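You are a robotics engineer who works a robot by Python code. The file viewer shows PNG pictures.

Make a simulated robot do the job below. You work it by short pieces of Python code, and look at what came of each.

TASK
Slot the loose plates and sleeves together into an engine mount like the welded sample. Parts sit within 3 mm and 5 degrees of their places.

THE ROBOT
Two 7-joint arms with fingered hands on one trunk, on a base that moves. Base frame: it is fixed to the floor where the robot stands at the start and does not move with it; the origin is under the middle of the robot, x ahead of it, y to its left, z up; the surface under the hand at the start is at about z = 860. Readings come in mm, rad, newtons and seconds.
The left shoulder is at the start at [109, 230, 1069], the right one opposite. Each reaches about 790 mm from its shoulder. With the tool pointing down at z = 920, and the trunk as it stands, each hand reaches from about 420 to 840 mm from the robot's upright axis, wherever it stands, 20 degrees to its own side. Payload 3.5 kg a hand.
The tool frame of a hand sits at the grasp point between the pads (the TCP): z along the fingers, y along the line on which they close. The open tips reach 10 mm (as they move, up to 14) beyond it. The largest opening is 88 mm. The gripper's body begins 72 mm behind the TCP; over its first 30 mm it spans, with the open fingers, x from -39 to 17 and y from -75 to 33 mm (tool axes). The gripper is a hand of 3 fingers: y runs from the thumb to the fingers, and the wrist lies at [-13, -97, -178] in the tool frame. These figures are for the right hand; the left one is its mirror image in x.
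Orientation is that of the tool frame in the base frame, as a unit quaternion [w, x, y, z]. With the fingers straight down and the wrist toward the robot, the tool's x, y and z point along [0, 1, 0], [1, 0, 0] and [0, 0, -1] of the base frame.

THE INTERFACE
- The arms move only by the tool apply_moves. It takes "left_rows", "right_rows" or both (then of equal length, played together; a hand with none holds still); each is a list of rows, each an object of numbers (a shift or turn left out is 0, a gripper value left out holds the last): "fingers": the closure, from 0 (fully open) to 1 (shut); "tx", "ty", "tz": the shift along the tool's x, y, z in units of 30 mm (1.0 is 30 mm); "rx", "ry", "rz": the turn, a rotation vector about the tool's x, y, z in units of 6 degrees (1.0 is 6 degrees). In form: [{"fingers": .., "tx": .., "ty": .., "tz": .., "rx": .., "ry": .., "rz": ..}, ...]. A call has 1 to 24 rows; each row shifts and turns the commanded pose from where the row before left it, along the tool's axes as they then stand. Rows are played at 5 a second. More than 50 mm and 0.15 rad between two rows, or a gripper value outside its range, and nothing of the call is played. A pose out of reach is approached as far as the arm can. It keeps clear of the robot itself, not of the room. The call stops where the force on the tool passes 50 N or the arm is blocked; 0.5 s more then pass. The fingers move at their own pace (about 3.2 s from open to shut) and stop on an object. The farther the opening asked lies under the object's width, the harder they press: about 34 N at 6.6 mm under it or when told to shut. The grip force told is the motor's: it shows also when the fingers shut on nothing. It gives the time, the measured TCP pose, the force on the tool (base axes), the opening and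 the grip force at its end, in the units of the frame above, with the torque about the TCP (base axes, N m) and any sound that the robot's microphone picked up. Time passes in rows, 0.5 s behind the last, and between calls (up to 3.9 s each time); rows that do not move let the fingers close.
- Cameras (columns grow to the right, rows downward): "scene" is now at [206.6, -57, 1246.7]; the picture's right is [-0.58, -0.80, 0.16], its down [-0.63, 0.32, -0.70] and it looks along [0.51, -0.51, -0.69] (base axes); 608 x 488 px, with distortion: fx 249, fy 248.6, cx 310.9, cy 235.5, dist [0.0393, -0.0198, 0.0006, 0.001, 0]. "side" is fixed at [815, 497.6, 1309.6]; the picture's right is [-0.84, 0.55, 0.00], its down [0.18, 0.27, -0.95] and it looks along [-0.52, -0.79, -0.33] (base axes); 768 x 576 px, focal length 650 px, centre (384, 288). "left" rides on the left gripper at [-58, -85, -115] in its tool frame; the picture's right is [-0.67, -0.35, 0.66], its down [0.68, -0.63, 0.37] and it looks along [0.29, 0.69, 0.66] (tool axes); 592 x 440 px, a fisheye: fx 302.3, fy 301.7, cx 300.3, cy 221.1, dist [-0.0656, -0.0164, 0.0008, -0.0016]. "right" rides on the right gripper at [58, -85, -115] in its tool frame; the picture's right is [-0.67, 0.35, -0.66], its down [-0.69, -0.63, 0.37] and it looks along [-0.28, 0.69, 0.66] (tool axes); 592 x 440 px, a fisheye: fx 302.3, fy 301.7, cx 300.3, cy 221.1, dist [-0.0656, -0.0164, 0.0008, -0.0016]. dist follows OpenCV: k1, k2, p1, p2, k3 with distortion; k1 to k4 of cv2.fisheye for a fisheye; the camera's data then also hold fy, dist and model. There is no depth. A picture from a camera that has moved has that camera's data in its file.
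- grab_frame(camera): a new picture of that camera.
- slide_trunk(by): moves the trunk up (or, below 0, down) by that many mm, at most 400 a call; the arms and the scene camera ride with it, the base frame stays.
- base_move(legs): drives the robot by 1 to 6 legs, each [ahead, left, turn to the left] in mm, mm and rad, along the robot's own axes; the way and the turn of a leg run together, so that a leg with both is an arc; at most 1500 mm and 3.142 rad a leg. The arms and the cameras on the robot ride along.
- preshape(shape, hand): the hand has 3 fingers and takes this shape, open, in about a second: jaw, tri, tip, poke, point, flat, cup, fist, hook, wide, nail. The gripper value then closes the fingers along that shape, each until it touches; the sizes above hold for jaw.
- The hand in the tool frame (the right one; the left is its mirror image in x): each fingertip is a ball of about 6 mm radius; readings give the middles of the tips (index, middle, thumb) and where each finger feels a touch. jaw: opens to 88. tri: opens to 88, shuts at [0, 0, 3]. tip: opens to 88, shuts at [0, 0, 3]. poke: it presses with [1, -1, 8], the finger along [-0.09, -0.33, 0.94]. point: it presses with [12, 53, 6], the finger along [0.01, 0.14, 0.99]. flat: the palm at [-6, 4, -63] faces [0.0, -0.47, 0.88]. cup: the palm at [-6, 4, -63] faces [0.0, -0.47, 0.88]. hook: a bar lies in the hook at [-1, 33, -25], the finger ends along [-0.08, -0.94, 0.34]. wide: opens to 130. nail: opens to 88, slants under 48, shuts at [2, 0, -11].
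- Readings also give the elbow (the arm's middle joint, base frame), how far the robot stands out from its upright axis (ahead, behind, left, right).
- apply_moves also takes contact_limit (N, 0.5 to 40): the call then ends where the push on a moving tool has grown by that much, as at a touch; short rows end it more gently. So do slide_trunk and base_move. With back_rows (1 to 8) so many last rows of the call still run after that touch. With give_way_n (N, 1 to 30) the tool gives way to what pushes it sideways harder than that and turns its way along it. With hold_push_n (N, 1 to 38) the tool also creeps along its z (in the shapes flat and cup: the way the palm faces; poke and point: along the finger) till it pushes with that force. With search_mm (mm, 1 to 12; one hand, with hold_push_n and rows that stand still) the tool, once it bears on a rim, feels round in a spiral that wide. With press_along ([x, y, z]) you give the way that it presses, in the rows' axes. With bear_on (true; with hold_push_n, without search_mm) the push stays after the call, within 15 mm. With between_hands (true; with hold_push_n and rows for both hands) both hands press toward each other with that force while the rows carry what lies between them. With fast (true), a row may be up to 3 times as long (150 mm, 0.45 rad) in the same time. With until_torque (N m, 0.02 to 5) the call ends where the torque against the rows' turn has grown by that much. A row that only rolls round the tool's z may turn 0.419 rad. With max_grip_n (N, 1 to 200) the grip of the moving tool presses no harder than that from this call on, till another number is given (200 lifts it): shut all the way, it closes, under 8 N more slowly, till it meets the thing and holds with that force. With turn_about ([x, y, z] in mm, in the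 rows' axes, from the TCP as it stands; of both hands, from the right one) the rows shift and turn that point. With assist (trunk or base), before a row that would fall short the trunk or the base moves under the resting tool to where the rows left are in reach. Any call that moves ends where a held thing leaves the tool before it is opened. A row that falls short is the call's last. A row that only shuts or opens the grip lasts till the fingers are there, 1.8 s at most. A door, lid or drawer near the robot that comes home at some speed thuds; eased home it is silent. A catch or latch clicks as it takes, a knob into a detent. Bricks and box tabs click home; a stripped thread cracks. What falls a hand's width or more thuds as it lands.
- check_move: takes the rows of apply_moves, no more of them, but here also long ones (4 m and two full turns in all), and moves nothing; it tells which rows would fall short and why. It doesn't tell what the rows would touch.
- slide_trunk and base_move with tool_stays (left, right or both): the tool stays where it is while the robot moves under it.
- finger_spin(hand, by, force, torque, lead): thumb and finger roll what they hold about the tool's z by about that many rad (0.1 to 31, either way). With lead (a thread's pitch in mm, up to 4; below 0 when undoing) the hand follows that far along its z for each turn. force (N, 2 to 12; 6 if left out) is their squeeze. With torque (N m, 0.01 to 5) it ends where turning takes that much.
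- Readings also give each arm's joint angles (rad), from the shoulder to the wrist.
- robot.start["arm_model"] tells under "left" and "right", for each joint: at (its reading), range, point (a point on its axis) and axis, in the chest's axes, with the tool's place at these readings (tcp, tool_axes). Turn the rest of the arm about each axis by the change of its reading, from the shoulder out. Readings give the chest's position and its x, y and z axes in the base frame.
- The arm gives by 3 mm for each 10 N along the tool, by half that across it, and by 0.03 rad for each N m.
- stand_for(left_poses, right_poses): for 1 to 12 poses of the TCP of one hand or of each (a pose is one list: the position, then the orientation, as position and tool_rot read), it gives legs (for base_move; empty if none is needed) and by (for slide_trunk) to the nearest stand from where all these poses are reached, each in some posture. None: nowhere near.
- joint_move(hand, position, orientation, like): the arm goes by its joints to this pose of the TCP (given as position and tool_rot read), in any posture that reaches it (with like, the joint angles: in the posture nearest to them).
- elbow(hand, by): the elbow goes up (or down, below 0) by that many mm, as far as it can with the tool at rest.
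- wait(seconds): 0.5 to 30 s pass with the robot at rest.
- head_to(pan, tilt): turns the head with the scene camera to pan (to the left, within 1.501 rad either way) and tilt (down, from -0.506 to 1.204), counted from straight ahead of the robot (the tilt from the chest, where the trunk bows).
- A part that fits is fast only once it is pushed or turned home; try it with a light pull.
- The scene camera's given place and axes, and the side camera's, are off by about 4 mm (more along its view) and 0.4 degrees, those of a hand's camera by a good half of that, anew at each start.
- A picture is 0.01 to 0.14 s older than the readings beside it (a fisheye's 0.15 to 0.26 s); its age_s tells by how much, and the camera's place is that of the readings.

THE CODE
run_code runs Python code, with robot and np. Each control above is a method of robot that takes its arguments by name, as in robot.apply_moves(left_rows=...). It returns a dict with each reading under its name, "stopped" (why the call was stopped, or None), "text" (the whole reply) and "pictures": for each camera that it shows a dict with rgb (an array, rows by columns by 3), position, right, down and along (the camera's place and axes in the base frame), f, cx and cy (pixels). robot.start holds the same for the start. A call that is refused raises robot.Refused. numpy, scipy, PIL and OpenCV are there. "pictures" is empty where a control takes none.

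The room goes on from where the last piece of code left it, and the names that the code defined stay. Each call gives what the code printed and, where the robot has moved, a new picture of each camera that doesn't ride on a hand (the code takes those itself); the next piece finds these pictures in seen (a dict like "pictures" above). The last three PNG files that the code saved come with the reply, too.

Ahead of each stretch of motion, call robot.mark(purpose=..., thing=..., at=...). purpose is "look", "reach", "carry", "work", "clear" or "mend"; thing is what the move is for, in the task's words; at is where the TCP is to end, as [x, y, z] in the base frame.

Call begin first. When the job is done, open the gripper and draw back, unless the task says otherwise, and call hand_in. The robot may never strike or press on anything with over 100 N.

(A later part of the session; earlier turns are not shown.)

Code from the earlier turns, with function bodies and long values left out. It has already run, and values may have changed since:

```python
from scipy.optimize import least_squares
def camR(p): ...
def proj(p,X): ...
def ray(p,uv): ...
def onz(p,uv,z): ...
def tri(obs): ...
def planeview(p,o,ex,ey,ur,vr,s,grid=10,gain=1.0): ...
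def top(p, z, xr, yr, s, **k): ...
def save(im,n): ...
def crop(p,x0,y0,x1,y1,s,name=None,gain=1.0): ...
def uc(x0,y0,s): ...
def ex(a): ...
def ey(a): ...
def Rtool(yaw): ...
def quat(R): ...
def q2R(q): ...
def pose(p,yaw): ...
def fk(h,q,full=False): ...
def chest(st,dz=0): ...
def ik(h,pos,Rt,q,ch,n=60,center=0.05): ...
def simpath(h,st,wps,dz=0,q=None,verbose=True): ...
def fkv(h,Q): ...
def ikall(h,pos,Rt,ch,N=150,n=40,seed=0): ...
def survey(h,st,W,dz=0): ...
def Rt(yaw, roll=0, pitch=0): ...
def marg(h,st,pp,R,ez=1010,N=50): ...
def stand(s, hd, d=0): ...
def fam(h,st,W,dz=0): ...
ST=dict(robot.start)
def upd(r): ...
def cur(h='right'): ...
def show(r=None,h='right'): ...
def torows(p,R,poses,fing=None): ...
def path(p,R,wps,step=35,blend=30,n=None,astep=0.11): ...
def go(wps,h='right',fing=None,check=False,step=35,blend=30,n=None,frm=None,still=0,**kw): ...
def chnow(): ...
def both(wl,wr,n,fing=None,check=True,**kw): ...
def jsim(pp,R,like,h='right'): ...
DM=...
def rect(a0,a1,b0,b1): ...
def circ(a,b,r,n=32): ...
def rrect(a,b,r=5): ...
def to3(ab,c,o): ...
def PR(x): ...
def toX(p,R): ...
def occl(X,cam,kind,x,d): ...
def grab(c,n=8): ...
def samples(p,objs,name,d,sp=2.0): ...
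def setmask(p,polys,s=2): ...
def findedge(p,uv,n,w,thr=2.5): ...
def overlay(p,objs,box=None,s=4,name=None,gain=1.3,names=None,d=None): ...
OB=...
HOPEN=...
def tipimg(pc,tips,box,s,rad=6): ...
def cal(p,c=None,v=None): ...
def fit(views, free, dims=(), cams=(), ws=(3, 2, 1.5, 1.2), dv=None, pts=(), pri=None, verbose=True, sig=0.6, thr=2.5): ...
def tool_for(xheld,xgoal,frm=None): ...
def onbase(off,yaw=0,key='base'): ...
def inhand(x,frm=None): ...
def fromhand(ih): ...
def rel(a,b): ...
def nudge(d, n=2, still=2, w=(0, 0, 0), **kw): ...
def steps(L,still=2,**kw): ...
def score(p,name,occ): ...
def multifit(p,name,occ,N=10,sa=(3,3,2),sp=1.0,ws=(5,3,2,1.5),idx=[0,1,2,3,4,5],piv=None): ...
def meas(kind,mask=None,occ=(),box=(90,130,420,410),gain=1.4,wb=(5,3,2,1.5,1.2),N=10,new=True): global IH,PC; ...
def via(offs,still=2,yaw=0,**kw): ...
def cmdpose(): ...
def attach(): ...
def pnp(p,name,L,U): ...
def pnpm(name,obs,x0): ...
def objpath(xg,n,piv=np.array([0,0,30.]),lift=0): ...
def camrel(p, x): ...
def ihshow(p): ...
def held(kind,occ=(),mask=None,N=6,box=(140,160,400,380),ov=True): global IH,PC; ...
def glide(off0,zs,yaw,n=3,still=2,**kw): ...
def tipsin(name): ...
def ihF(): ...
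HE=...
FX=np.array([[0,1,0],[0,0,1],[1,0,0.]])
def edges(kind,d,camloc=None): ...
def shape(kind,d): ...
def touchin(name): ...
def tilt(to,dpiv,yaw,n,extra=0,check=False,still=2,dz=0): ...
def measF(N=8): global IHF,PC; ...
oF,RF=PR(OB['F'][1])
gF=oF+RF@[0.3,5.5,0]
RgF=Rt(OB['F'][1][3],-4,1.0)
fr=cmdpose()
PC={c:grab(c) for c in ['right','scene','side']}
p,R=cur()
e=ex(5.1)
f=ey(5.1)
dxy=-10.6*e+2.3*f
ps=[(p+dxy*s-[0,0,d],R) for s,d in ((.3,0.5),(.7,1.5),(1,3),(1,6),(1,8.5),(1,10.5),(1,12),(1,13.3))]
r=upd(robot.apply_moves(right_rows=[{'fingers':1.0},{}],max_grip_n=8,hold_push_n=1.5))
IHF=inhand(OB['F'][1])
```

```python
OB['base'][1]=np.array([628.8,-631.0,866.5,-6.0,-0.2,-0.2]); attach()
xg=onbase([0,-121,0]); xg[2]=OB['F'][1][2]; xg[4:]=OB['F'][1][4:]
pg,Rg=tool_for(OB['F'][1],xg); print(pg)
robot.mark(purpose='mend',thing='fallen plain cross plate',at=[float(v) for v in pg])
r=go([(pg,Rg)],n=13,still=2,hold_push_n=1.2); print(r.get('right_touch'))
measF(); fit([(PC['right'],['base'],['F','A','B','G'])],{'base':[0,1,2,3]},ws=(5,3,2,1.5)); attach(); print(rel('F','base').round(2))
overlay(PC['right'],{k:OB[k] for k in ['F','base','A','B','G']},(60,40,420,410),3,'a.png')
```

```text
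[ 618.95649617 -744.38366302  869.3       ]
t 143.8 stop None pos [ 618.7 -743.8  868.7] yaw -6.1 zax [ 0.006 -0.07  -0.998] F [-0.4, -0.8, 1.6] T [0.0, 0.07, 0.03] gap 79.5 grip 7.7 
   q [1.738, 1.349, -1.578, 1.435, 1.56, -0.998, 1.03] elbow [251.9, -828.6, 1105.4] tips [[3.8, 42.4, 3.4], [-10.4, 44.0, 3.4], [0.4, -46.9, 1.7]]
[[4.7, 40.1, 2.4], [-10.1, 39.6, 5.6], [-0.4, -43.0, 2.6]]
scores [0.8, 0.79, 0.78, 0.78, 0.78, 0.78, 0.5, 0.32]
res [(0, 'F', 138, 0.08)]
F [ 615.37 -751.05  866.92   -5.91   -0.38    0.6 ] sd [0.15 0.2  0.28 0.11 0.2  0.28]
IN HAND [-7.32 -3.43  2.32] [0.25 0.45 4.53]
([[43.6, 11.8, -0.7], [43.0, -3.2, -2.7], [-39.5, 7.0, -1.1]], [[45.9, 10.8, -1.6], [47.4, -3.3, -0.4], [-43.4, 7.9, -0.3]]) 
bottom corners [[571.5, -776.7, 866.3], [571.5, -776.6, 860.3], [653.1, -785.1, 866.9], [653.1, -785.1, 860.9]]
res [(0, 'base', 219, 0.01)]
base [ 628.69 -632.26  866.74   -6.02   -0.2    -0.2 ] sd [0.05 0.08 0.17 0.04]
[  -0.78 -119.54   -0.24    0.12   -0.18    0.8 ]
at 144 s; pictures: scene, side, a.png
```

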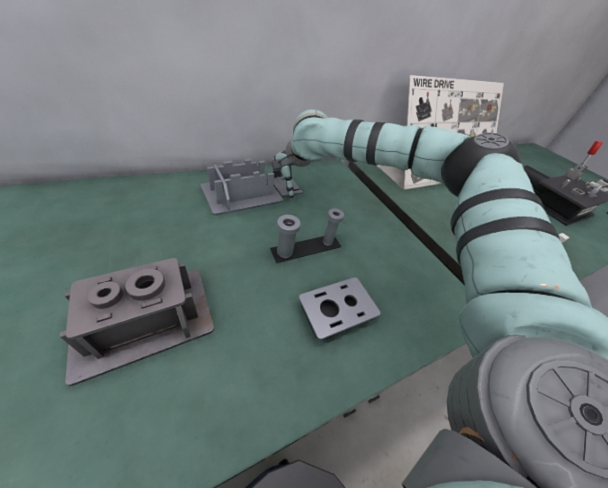

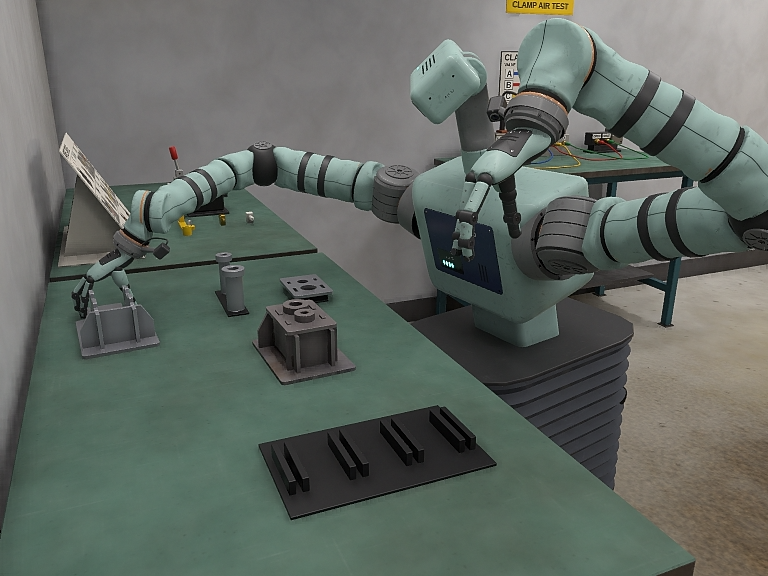

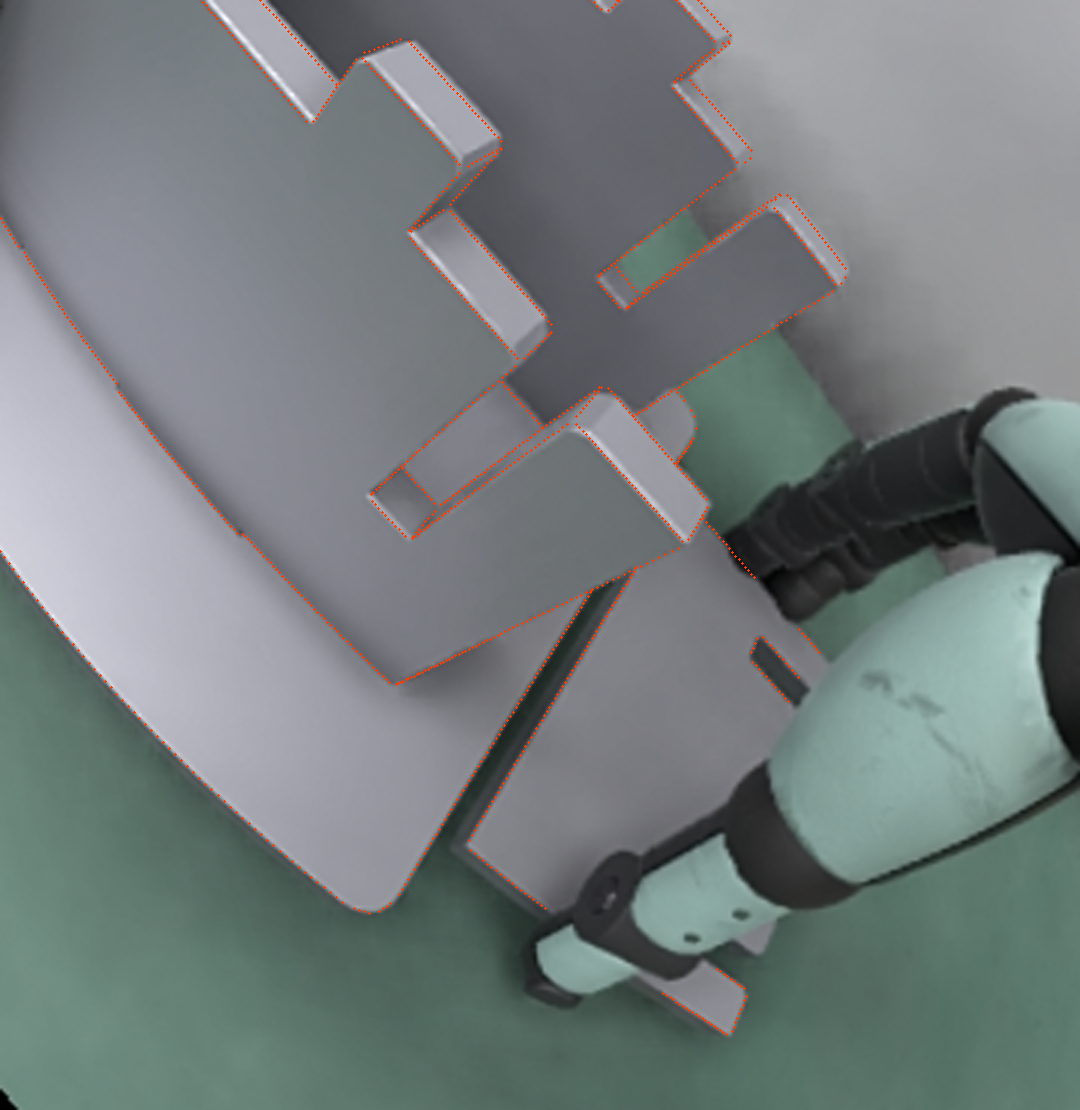

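```python
r=steps([[0,0,-1.6,0,-0.4,0],[0,0,0],[0,0,4.5,2.5,0,0],[0,1,4.7,5,0,0],[0,8,0],[0,8,-0.3],[0,0.5,-1.7]],still=1,max_grip_n=11); print(r.get('right_touch'))
PC={c:grab(c) for c in ['right','scene','side']}; setmask(PC['right'],HE); OB['F'][1]=fromhand(IHF)
fit([(PC['right'],['base'],['F','A','B','G'])],{'base':[0,1,2,3]},ws=(5,3,2,1.5)); attach()
multifit(PC['right'],'F',['A','B'],N=14,sa=(2,2,4),sp=1.5,ws=(5,3,2,1.5)); ihF(); print(touchin('F')); print(rel('F','base').round(2))
overlay(PC['right'],{k:OB[k] for k in ['F','base','A','B','G']},(130,130,420,410),4,'a.png')
```

```text
t 145.7 stop None pos [ 621.9 -726.6  874.2] yaw -6.8 zax [ 0.029  0.061 -0.998] F [-0.8, -0.9, 0.8] T [0.01, 0.09, 0.03] gap 78.5 grip 11.0 
   q [1.714, 1.361, -1.536, 1.431, 1.634, -0.929, 1.009] elbow [244.9, -830.6, 1100.6] tips [[3.6, 42.8, 3.2], [-9.0, 43.1, 3.3], [0.4, -46.9, 1.7]]
[[4.8, 39.1, 3.6], [-8.5, 38.9, 3.7], [-0.7, -43.7, 2.7]]
res [(0, 'base', 193, 0.0)]
base [ 628.16 -633.35  865.42   -6.03   -0.2    -0.2 ] sd [0.05 0.11 0.22 0.04]
scores [0.85, 0.85, 0.85, 0.84, 0.84, 0.84, 0.84, 0.84, 0.69, 0.69, 0.65, 0.64, 0.47, 0.32]
res [(0, 'F', 113, 0.07)]
F [ 617.62 -734.68  870.43   -6.59   -1.55    8.14] sd [0.15 0.16 0.29 0.1  0.2  0.28]
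IN HAND [-7.23 -3.69  2.55] [ 0.13 -0.27  4.48]
([[42.8, 11.8, -2.2], [42.6, -1.5, -1.2], [-40.0, 6.6, -0.5]], [[46.5, 10.6, -1.7], [46.8, -2.0, -0.8], [-43.2, 7.8, 0.4]])
[   0.19 -101.89    4.66   -0.56   -1.34    8.34]
at 146 s; pictures: scene, side, a.png
```

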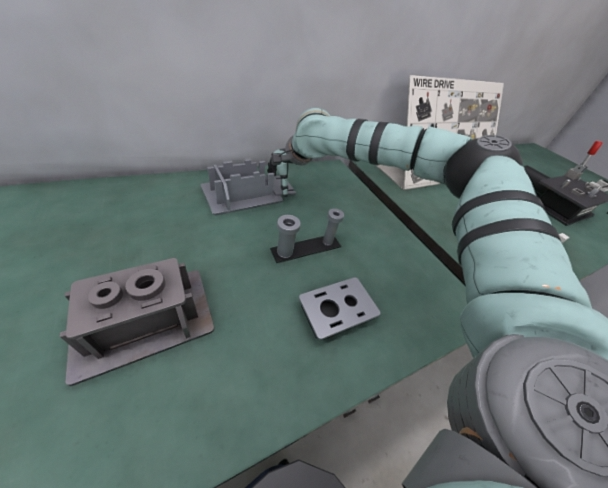

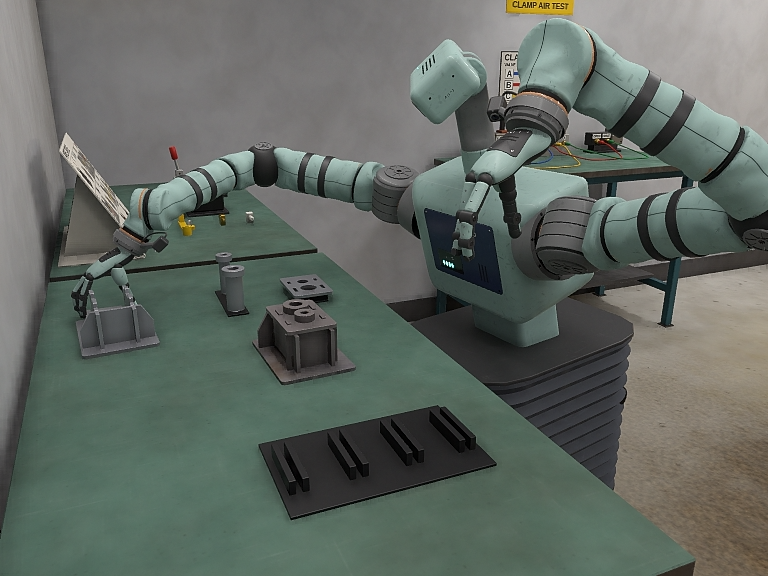

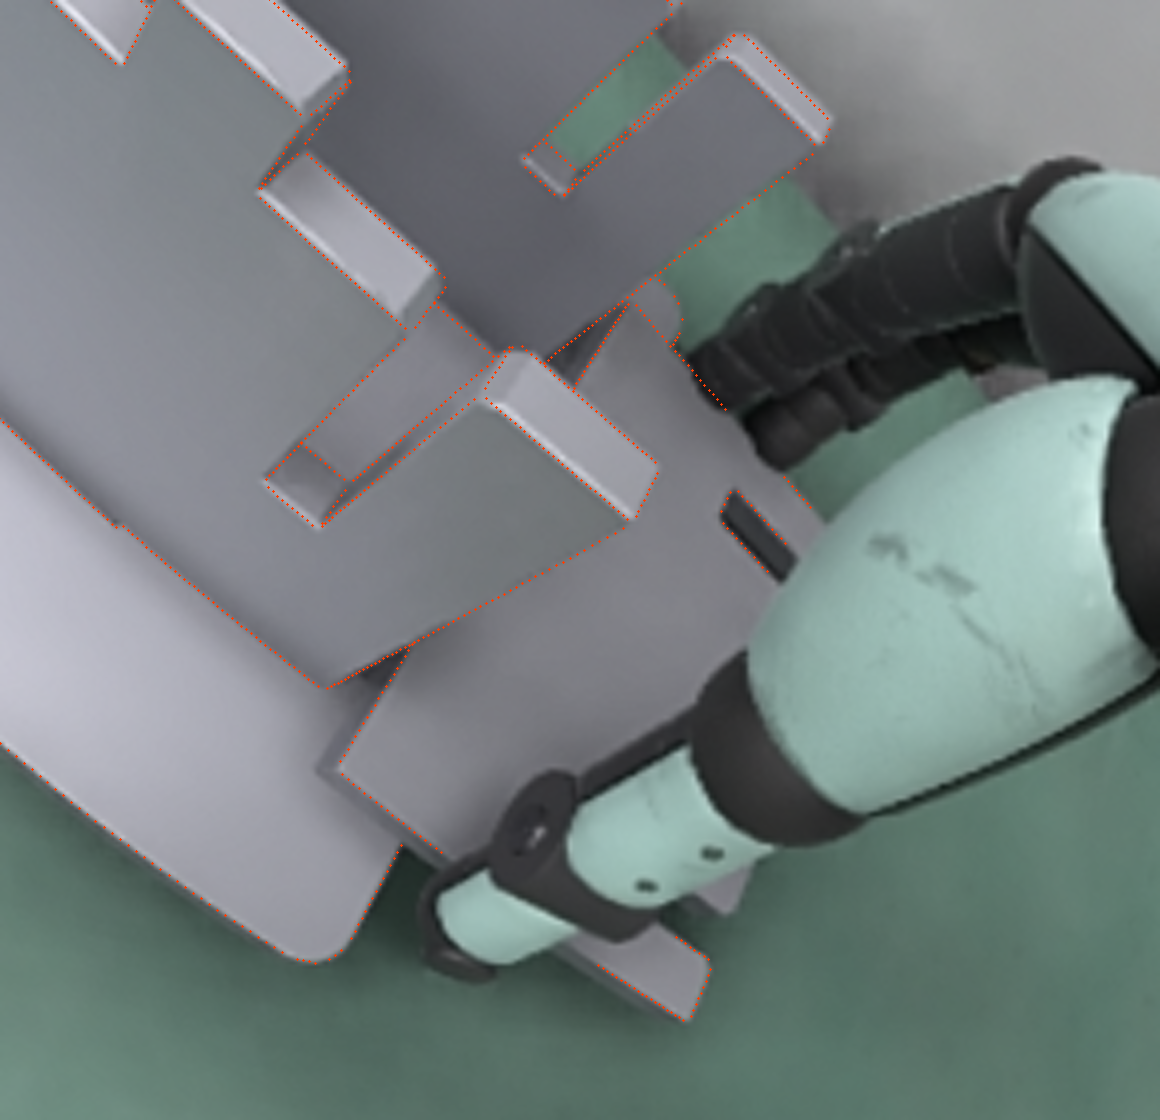

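```python
r=upd(robot.apply_moves(right_rows=[{'fingers':0.0}])); show()
r=steps([[-0.7,-1.6,-0.5,-0.7,0,0],[-0.7,-1.6,-1.5,-0.7,0,0],[0,0,-1.5],[0,0,-1],[0,0,-0.8],[0,0,-0.7]],still=2,contact_limit=2.5); print(r.get('right_touch'),r.get('right_mean force'))
PC={c:grab(c) for c in ['right','scene','side']}; setmask(PC['right'],[HOPEN])
fit([(PC['right'],['base'],['F','A','B','G'])],{'base':[0,1,2,3]},ws=(5,3,2,1.5)); attach()
multifit(PC['right'],'F',['A','B'],N=10,sa=(1,1,2),sp=1.5,ws=(5,3,2,1.5)); ihF(); print(touchin('F')); print(rel('F','base').round(2))
overlay(PC['right'],{k:OB[k] for k in ['F','base','A','B','G']},(130,130,420,410),4,'a.png')
```

```text
t 147.2 stop None pos [ 623.2 -728.   873.8] yaw -6.8 zax [ 0.032  0.06  -0.998] F [-0.5, 0.2, -0.9] T [0.02, 0.04, -0.02] gap 77.8 grip 0.1 
   q [1.712, 1.361, -1.536, 1.435, 1.627, -0.925, 1.014] elbow [244.9, -830.6, 1100.6] tips [[4.8, 48.1, 2.7], [-10.4, 47.7, 3.8], [-0.5, -48.8, 0.8]]
t 149.2 stop None pos [ 620.  -729.1  868.6] yaw -6.7 zax [ 0.032  0.039 -0.999] F [-0.9, 0.3, 0.8] T [0.0, 0.02, 0.01] gap 78.8 grip 0.2 
   q [1.705, 1.367, -1.541, 1.452, 1.59, -0.923, 1.035] elbow [244.5, -832.5, 1100.4] tips [[4.8, 49.2, 2.3], [-9.3, 49.7, 2.9], [0.2, -49.8, 0.5]]
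[None, [-12.9, 52.0, 9.8], [0.2, -49.7, 7.2]] [0.05, -0.28, 0.83]
res [(0, 'base', 189, 0.0)]
base [ 627.47 -633.16  865.78   -6.07   -0.2    -0.2 ] sd [0.06 0.11 0.2  0.04]
scores [0.86, 0.86, 0.86, 0.86, 0.86, 0.86, 0.85, 0.85, 0.73, 0.57]
res [(0, 'F', 86, 0.09)]
F [ 617.07 -734.57  869.64   -6.58   -0.29    7.88] sd [0.21 0.21 0.35 0.12 0.19 0.32]
IN HAND [-4.38 -1.07 -2.18] [0.06 1.25 5.34]
([None, [53.3, -9.5, -10.0], [-48.4, 3.6, -10.8]], [[50.4, 8.8, -4.2], [50.9, -5.3, -3.5], [-48.7, 4.3, -4.2]])
[   0.39 -101.95    3.49   -0.51   -0.09    8.07]
at 151 s; pictures: scene, side, a.png
```

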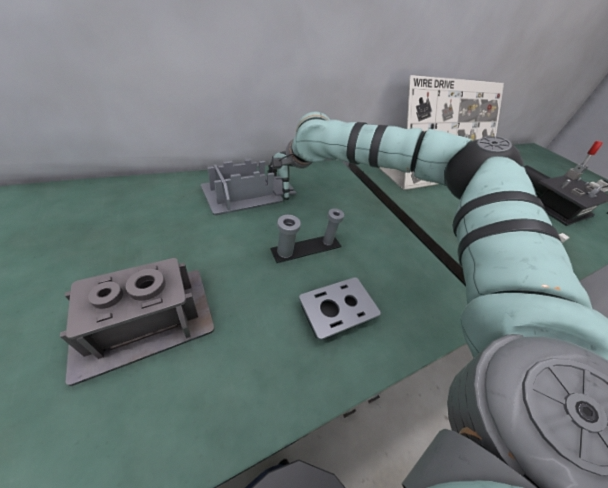

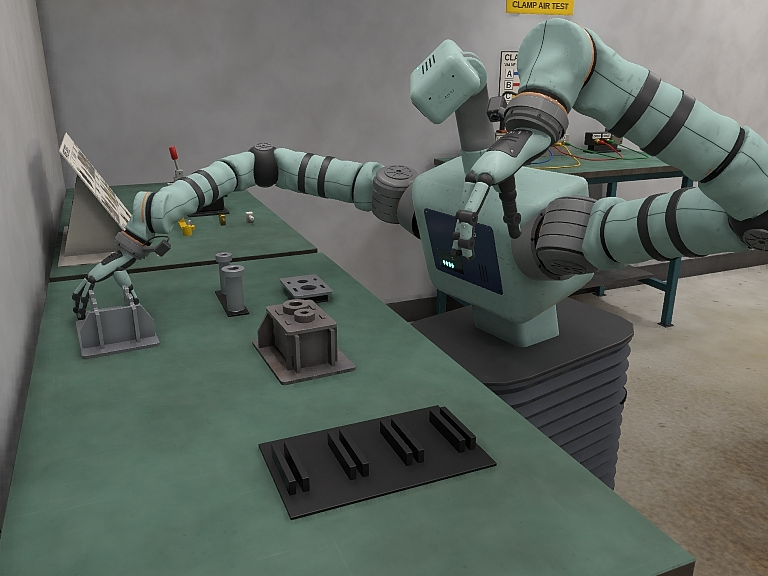

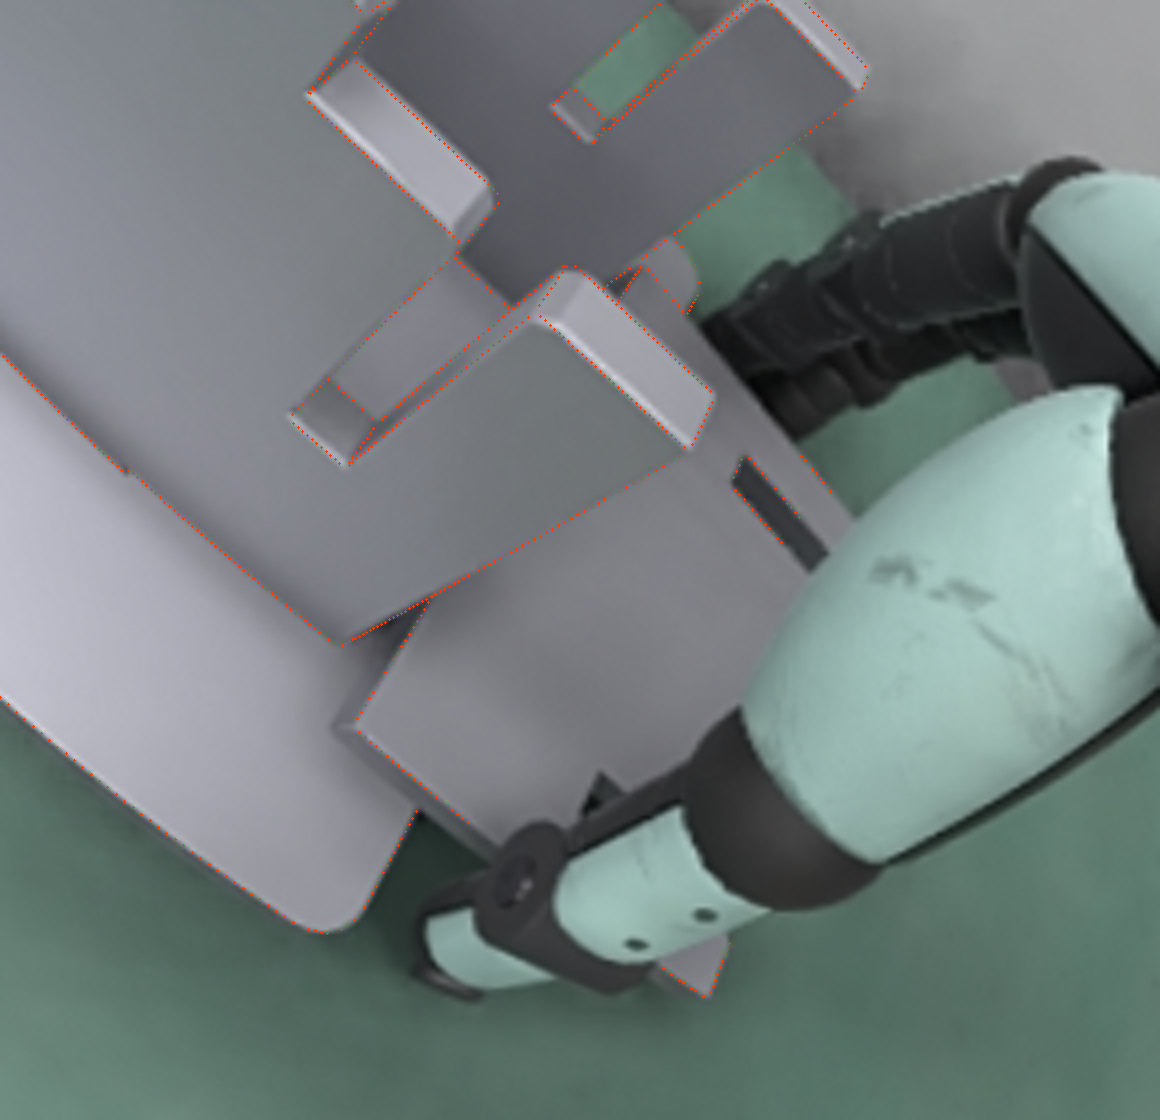

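```python
r=upd(robot.apply_moves(right_rows=[{'fingers':1.0,'ty':-0.4/30},{'fingers':1.0},{},{}],max_grip_n=12)); show(); print(r.get('right_touch'),r.get('right_mean force'))
PC={c:grab(c) for c in ['right']}; setmask(PC['right'],HE)
multifit(PC['right'],'F',['A','B'],N=5,sa=(1,1,2),sp=1,ws=(4,2,1.5)); ihF(); print(touchin('F')); IHF=inhand(OB['F'][1])
assert ST['right_grip_force']>9 and all(t is not None for t in ST['right_touch'])
r=steps([[0,-1,2,1,0,0],[0,-4,4,3,0,0],[0,-7,4,4.5,0,0],[0,-8,4,5,0,0],[0,-8,3.5,5,0,0],[0,-6,3,4.5,0,0],[0,-3,1.5,2,0,0]],still=2); print(r.get('right_touch'),r.get('right_mean force'))
def measF(N=8,occ=('A','B')):
    global PC,IHF
    PC={c:grab(c) for c in ['right','scene','side']}; setmask(PC['right'],HE); OB['F'][1]=fromhand(IHF)
    multifit(PC['right'],'F',list(occ),N=N,sa=(1.5,1.5,5),sp=1,ws=(5,3,2,1.5)); ihF(); IHF=inhand(OB['F'][1])
    oF,RF=PR(OB['F'][1]); print(touchin('F'),'\nbottom corners',[(oF+RF@[x,-30,z]).round(1).tolist() for x in(-41,41) for z in(0,-6)])
    overlay(PC['right'],{k:OB[k] for k in ['F']+list(occ)},(130,130,420,410),4,'a.png')
OB['F'][0]='pfull'; measF()
```

```text
t 154.4 stop None pos [ 619.7 -728.9  869. ] yaw -6.7 zax [ 0.033  0.038 -0.999] F [0.3, 0.8, 3.3] T [-0.06, -0.03, 0.01] gap 74.3 grip 11.7 
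   q [1.705, 1.367, -1.541, 1.452, 1.587, -0.922, 1.037] elbow [244.5, -832.5, 1100.4] tips [[5.4, 44.5, 3.0], [-8.8, 45.5, 2.4], [0.1, -46.2, 2.5]]
[[6.2, 40.5, 0.6], [-11.4, 44.1, 7.1], [0.6, -41.2, -0.9]] [-0.4, -0.06, 3.15]
scores [0.88, 0.88, 0.88, 0.69, 0.65]
res [(0, 'F', 98, 0.08)]
F [ 615.86 -734.66  869.7    -5.74   -0.4     7.92] sd [0.18 0.2  0.32 0.12 0.19 0.28]
IN HAND [-4.82 -1.99 -1.77] [0.88 1.29 5.44]
([[42.7, 10.2, -2.4], [46.2, -8.0, -7.1], [-39.1, 5.8, -2.3]], [[46.7, 9.1, -4.6], [47.5, -5.0, -2.6], [-44.0, 5.1, -5.8]])
t 156.6 stop None pos [ 614.6 -768.3  889.1] yaw -7.4 zax [ 0.076  0.449 -0.89 ] F [0.1, 0.0, -2.7] T [0.02, -0.04, -0.01] gap 74.4 grip 12.4 
   q [1.473, 1.468, -1.304, 1.269, 2.244, -0.773, 0.471] elbow [216.0, -856.5, 1080.1] tips [[4.3, 42.9, 3.3], [-8.7, 45.1, 4.1], [0.1, -46.2, 2.5]]
[[4.6, 40.7, 0.9], [-9.9, 40.7, 2.8], [0.0, -41.9, -1.6]] [0.23, -0.1, -1.94]
scores [0.77, 0.77, 0.77, 0.77, 0.77, 0.76, 0.29, 0.24]
res [(0, 'F', 253, 0.2)]
F [ 611.74 -773.09  887.99   -6.09   -0.58   35.9 ] sd [0.15 0.04 0.26 0.07 0.16 0.21]
IN HAND [-5.06 -2.18 -1.58] [1.1  1.13 8.88]
([[43.1, 8.5, -3.0], [42.9, -6.1, -2.6], [-39.6, 5.6, -1.6]], [[45.3, 7.8, -5.2], [47.3, -5.2, -4.0], [-43.8, 5.2, -5.8]]) 
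bottom corners [[568.6, -792.9, 870.0], [569.0, -789.4, 865.1], [650.1, -801.6, 870.8], [650.5, -798.1, 866.0]]
at 157 s; pictures: scene, side, a.png
```

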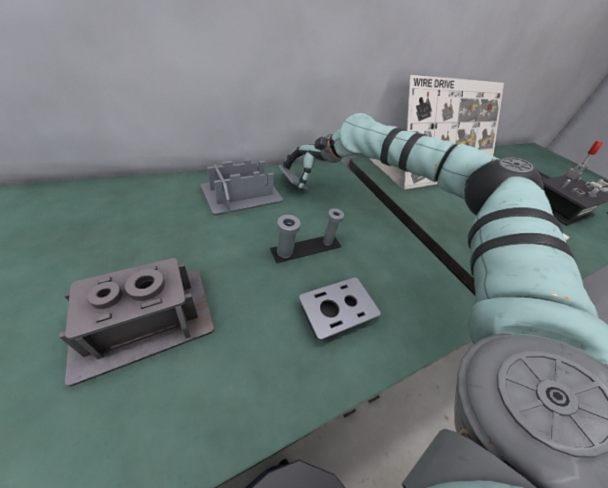

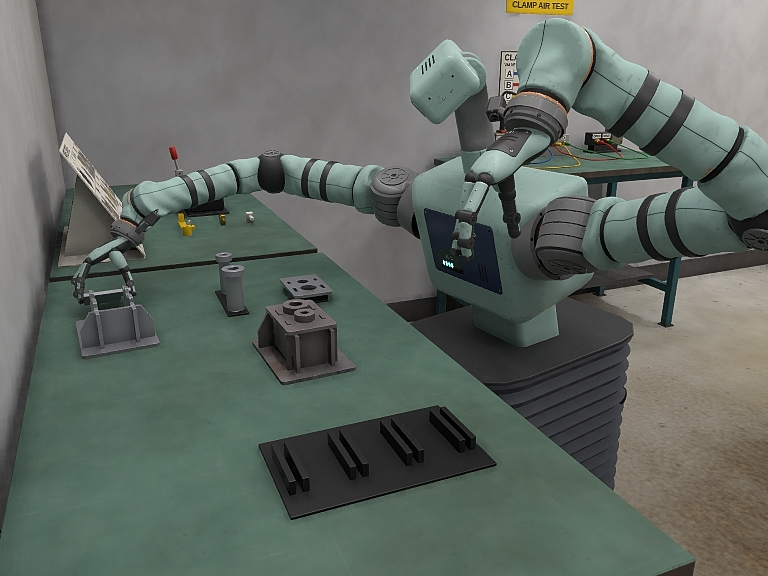

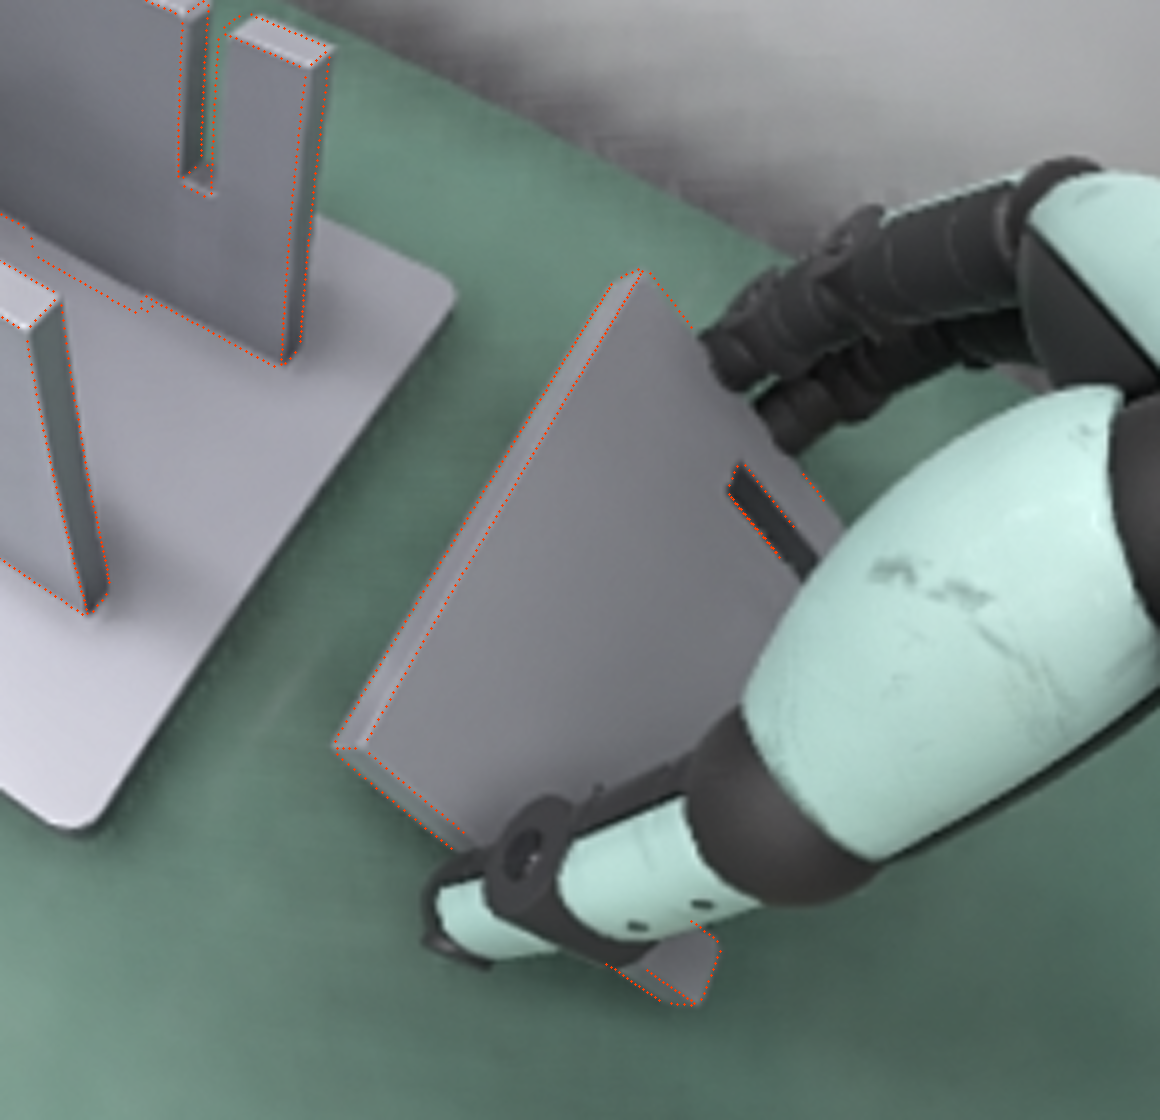

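```python
def F2X():
    oF,RF=PR(OB['F'][1]); return toX(oF+RF@[0,-30,-3],RF@FX)
def X2F(x):
    o,R=PR(x); RF=R@FX.T; return toX(o-RF@[0,-30,-3],RF)
OB['base'][1]=np.array([628.0,-632.5,866.0,-6.05,-0.2,-0.2]); attach()
t1=tool_for(OB['F'][1],X2F(onbase([0,-84,69],-90))); t2=tool_for(OB['F'][1],X2F(onbase([0,-50,64],-90))); t3=tool_for(OB['F'][1],X2F(onbase([0,-50,12],-90)))
print(t1[0],t1[1].round(2),t3[0],t3[0]+t3[1]@[-13,-97,-178])
r=go([t1,t2,t3],check=True,n=24); assert 'every row' in r['text']
robot.mark(purpose='carry',thing='plain cross plate',at=[float(v) for v in t3[0]])
r=go([t1],n=13,still=2); print(r.get('right_mean force')); measF()
fit([(PC['right'],['base','A','B','G'],['F'])],{'base':[0,1,2,3],'A':[0,1,2],'B':[0,1,2],'G':[0,1,2]},ws=(6,4,2,1.5))
OB['X']=['plain',F2X()]; print([rel(k,'base').round(2) for k in 'XABG'])
overlay(PC['right'],{k:OB[k] for k in ['F','base','A','B','G']},(60,130,420,440),4,'a.png')
```

```text
[ 621.05684187 -716.7836679   970.04609333] [[ 0.03  0.99  0.12]
 [ 0.16 -0.13  0.98]
 [ 0.99 -0.01 -0.16]] [ 624.8175938  -683.19211662  912.92810643] [ 506.18506634 -847.28083002  929.15208749]
24 every row is in reach
right fingertips at the last pose, as now bent (base frame): [[669.0, -683.0, 917.0], [671.0, -685.0, 903.0], [581.0, -674.0, 913.0]]
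t 159.8 stop None pos [ 622.1 -715.4  970. ] yaw -7.1 zax [ 0.12   0.981 -0.153] F [0.1, -0.8, -2.4] T [0.01, 0.04, 0.01] gap 74.0 grip 12.1 
   q [0.927, 1.14, -0.307, 1.094, 2.684, -1.014, 0.492] elbow [214.9, -845.7, 960.7] tips [[4.1, 44.0, 3.1], [-10.5, 45.1, 3.1], [0.1, -46.2, 2.5]]
[-0.19, -0.22, -2.22]
scores [0.73, 0.72, 0.68, 0.68, 0.68, 0.63, 0.35, 0.26]
res [(0, 'F', 223, 0.09)]
F [ 620.14 -718.86  964.38   -5.75    0.26   87.38] sd [0.26 0.34 0.19 0.26 0.14 0.27]
IN HAND [-5.63 -2.05 -2.05] [0.79 1.37 6.16]
([[43.9, 9.8, -3.1], [43.5, -5.2, -3.6], [-38.4, 6.2, -1.9]], [[46.3, 8.6, -5.0], [47.2, -5.9, -3.4], [-43.9, 5.7, -6.2]]) 
bottom corners [[579.1, -716.1, 934.6], [579.7, -710.1, 934.3], [660.7, -724.3, 934.2], [661.3, -718.4, 934.0]]
res [(0, 'base', 135, 0.12), (0, 'A', 152, 0.24), (0, 'B', 8, 0.18), (0, 'G', 111, 0.2)]
base [ 626.65 -634.24  867.18   -5.89   -0.2    -0.2 ] sd [0.16 0.38 0.67 0.1 ]
A [ 599.74 -630.04  866.08   -5.7    -0.2    -0.2 ] sd [0.27 0.52 0.44]
B [ 654.97 -635.24  866.4    -6.4    -0.2    -0.2 ] sd [2.27 3.98 2.03]
G [ 631.36 -584.98  866.44  -96.05   -0.2     0.2 ] sd [0.53 1.91 1.03]
[array([  2.31, -83.45,  66.8 , -89.83,  -2.42,  -0.46]), array([-27.21,   1.41,  -1.  ,   0.19,   0.  ,  -0.  ]), array([28.27,  1.91, -0.87, -0.51,  0.  , -0.  ]), array([ -0.38,  49.48,  -0.56, -90.16,  -0.  ,  -0.  ])]
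at 160 s; pictures: scene, side, a.png
```

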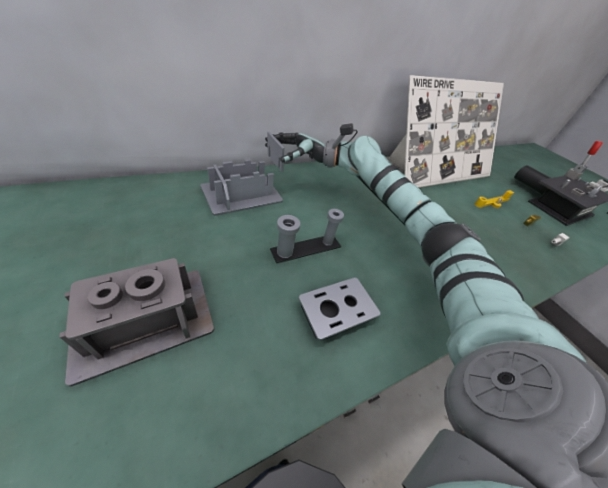

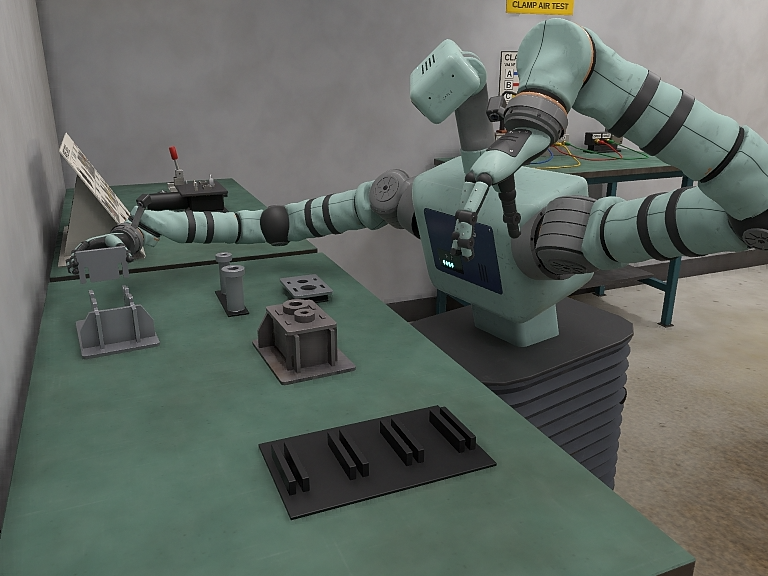

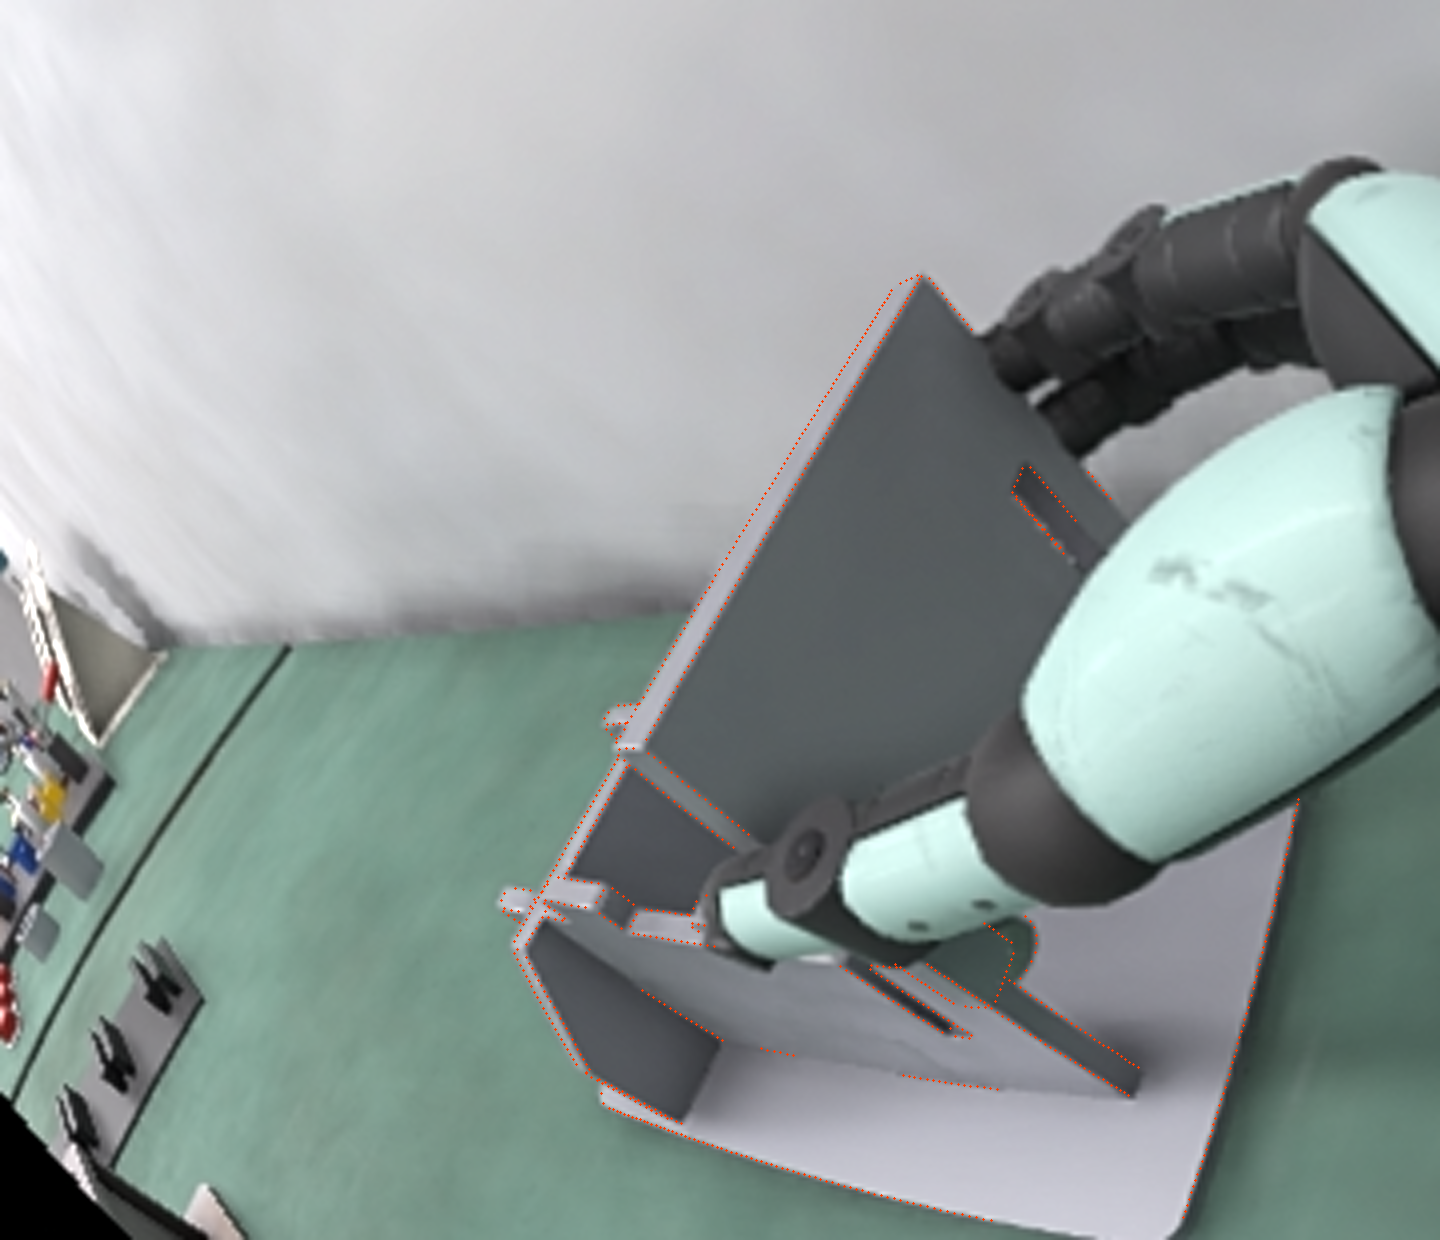

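```python
def fitasm(p,occ,names=('base','A','B','G'),idx=[0,1,2,3],ws=(4,2.5,1.5,1.2),thr=2.0):
    for w in ws:
        attach(); q=cal(p); objs={k:OB[k] for k in list(names)+list(occ)}; o0,R0=PR(OB['base'][1]); XL=[];M=[];N_=[];W=[]
        for k in names:
            I,S_,uv,n,cl=samples(q,objs,k,DM); m,ok,g=findedge(p,uv,n,w,thr)
            if not ok.any(): continue
            A,B=edges(OB[k][0],DM,cl); o,R=PR(OB[k][1]); X=(A[I]+(B-A)[I]*S_[:,None])@R.T+o
            XL.append(((X-o0)@R0)[ok]);M.append(m[ok]);N_.append(n[ok]);W.append(np.minimum(1,np.sqrt(g[ok]/12)))
        XL,M,N_,W=map(np.concatenate,(XL,M,N_,W))
        def f(x):
            y=OB['base'][1].copy(); y[idx]=x; o,R=PR(y); return ((proj(q,XL@R.T+o)-M)*N_).sum(1)*W
        s=least_squares(f,OB['base'][1][idx],loss='cauchy',f_scale=0.33*w); OB['base'][1][idx]=s.x
    attach(); print('asm',OB['base'][1].round(2),len(W),np.median(abs(s.fun)).round(2))
fitasm(PC['right'],['F']); print(rel('X','base').round(2))
for z in (64,40,25,15):
    t=tool_for(OB['F'][1],X2F(onbase([0,-50,z],-90)))
    Q,m,el=ikall('right',t[0],t[1],chnow(),N=1500); sel=(Q[:,5]<0)&(Q[:,4]>0)&(Q[:,0]>0.3)&(Q[:,2]<0.8); Q,m,el=Q[sel],m[sel],el[sel]
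    print(z,'wrist',(t[0]+t[1]@[-13,-97,-178]).round())
    for q5 in (2.5,2.68,2.8,2.86):
        i=np.argmin(abs(Q[:,4]-q5)); print('   ',Q[i].round(2),el[i].round())
    q,e1,e2,e=ik('right',t[0],t[1],ST['right_joint angles'],chnow(),n=20,center=0); print('    min-norm',q.round(2),e.round())
crop(PC['side'],60,170,340,330,5,'b.png',gain=1.3)
print(proj(cal(PC['side']),[ST['right_elbow'],np.array(ST['right_elbow'])-[0,0,50],cur()[0]+cur()[1]@[-13,-97,-178],cur()[0]+cur()[1]@[-13,-97,-178]-[0,0,50]]))
```

```text
asm [ 626.83 -633.8   866.37   -5.94   -0.2    -0.2 ] 461 0.2
[  2.25 -83.9   67.61 -89.78  -2.42  -0.46]
64 wrist [ 504. -848.  974.]
    [ 0.88  1.03 -0.18  1.17  2.5  -0.97  0.57] [ 221. -828.  930.]
    [ 0.91  1.11 -0.34  1.18  2.67 -0.89  0.46] [ 218. -839.  949.]
    [ 0.94  1.16 -0.45  1.18  2.8  -0.85  0.38] [ 217. -845.  963.]
    [ 0.96  1.19 -0.5   1.18  2.86 -0.83  0.34] [ 217. -847.  969.]
    min-norm [ 0.9   1.1  -0.31  1.18  2.65 -0.9   0.48] [ 219. -838.  946.]
40 wrist [ 504. -848.  950.]
    [ 0.86  0.98 -0.16  1.14  2.5  -0.98  0.52] [ 220. -822.  917.]
    [ 0.88  1.07 -0.33  1.15  2.69 -0.9   0.41] [ 218. -834.  937.]
    [ 0.91  1.12 -0.42  1.15  2.79 -0.86  0.34] [ 217. -840.  948.]
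    [ 0.92  1.14 -0.48  1.15  2.86 -0.85  0.29] [ 217. -842.  955.]
    min-norm [ 0.88  1.06 -0.3   1.15  2.65 -0.91  0.43] [ 218. -833.  934.]
25 wrist [ 504. -848.  935.]
    [ 0.84  0.95 -0.15  1.12  2.5  -1.    0.49] [ 220. -818.  909.]
    [ 0.87  1.04 -0.31  1.12  2.68 -0.92  0.38] [ 218. -830.  928.]
    [ 0.89  1.09 -0.41  1.13  2.79 -0.88  0.31] [ 218. -836.  940.]
    [ 0.91  1.11 -0.47  1.13  2.86 -0.86  0.26] [ 218. -839.  946.]
    min-norm [ 0.86  1.03 -0.29  1.12  2.66 -0.92  0.39] [ 218. -829.  926.]
15 wrist [ 504. -848.  925.]
    [ 0.84  0.94 -0.15  1.11  2.5  -1.    0.47] [ 220. -815.  905.]
    [ 0.86  1.02 -0.3   1.11  2.68 -0.93  0.36] [ 218. -827.  922.]
    [ 0.88  1.07 -0.41  1.11  2.8  -0.88  0.28] [ 218. -833.  935.]
    [ 0.9   1.09 -0.46  1.11  2.86 -0.87  0.24] [ 218. -836.  941.]
    min-norm [ 0.86  1.01 -0.29  1.11  2.66 -0.93  0.37] [ 218. -826.  921.]
[[278.06954619 223.78100385]
 [279.15106828 244.94623938]
 [142.7026731  226.37469389]
 [145.50819237 249.5573105 ]]
at 160 s; pictures: b.png
```

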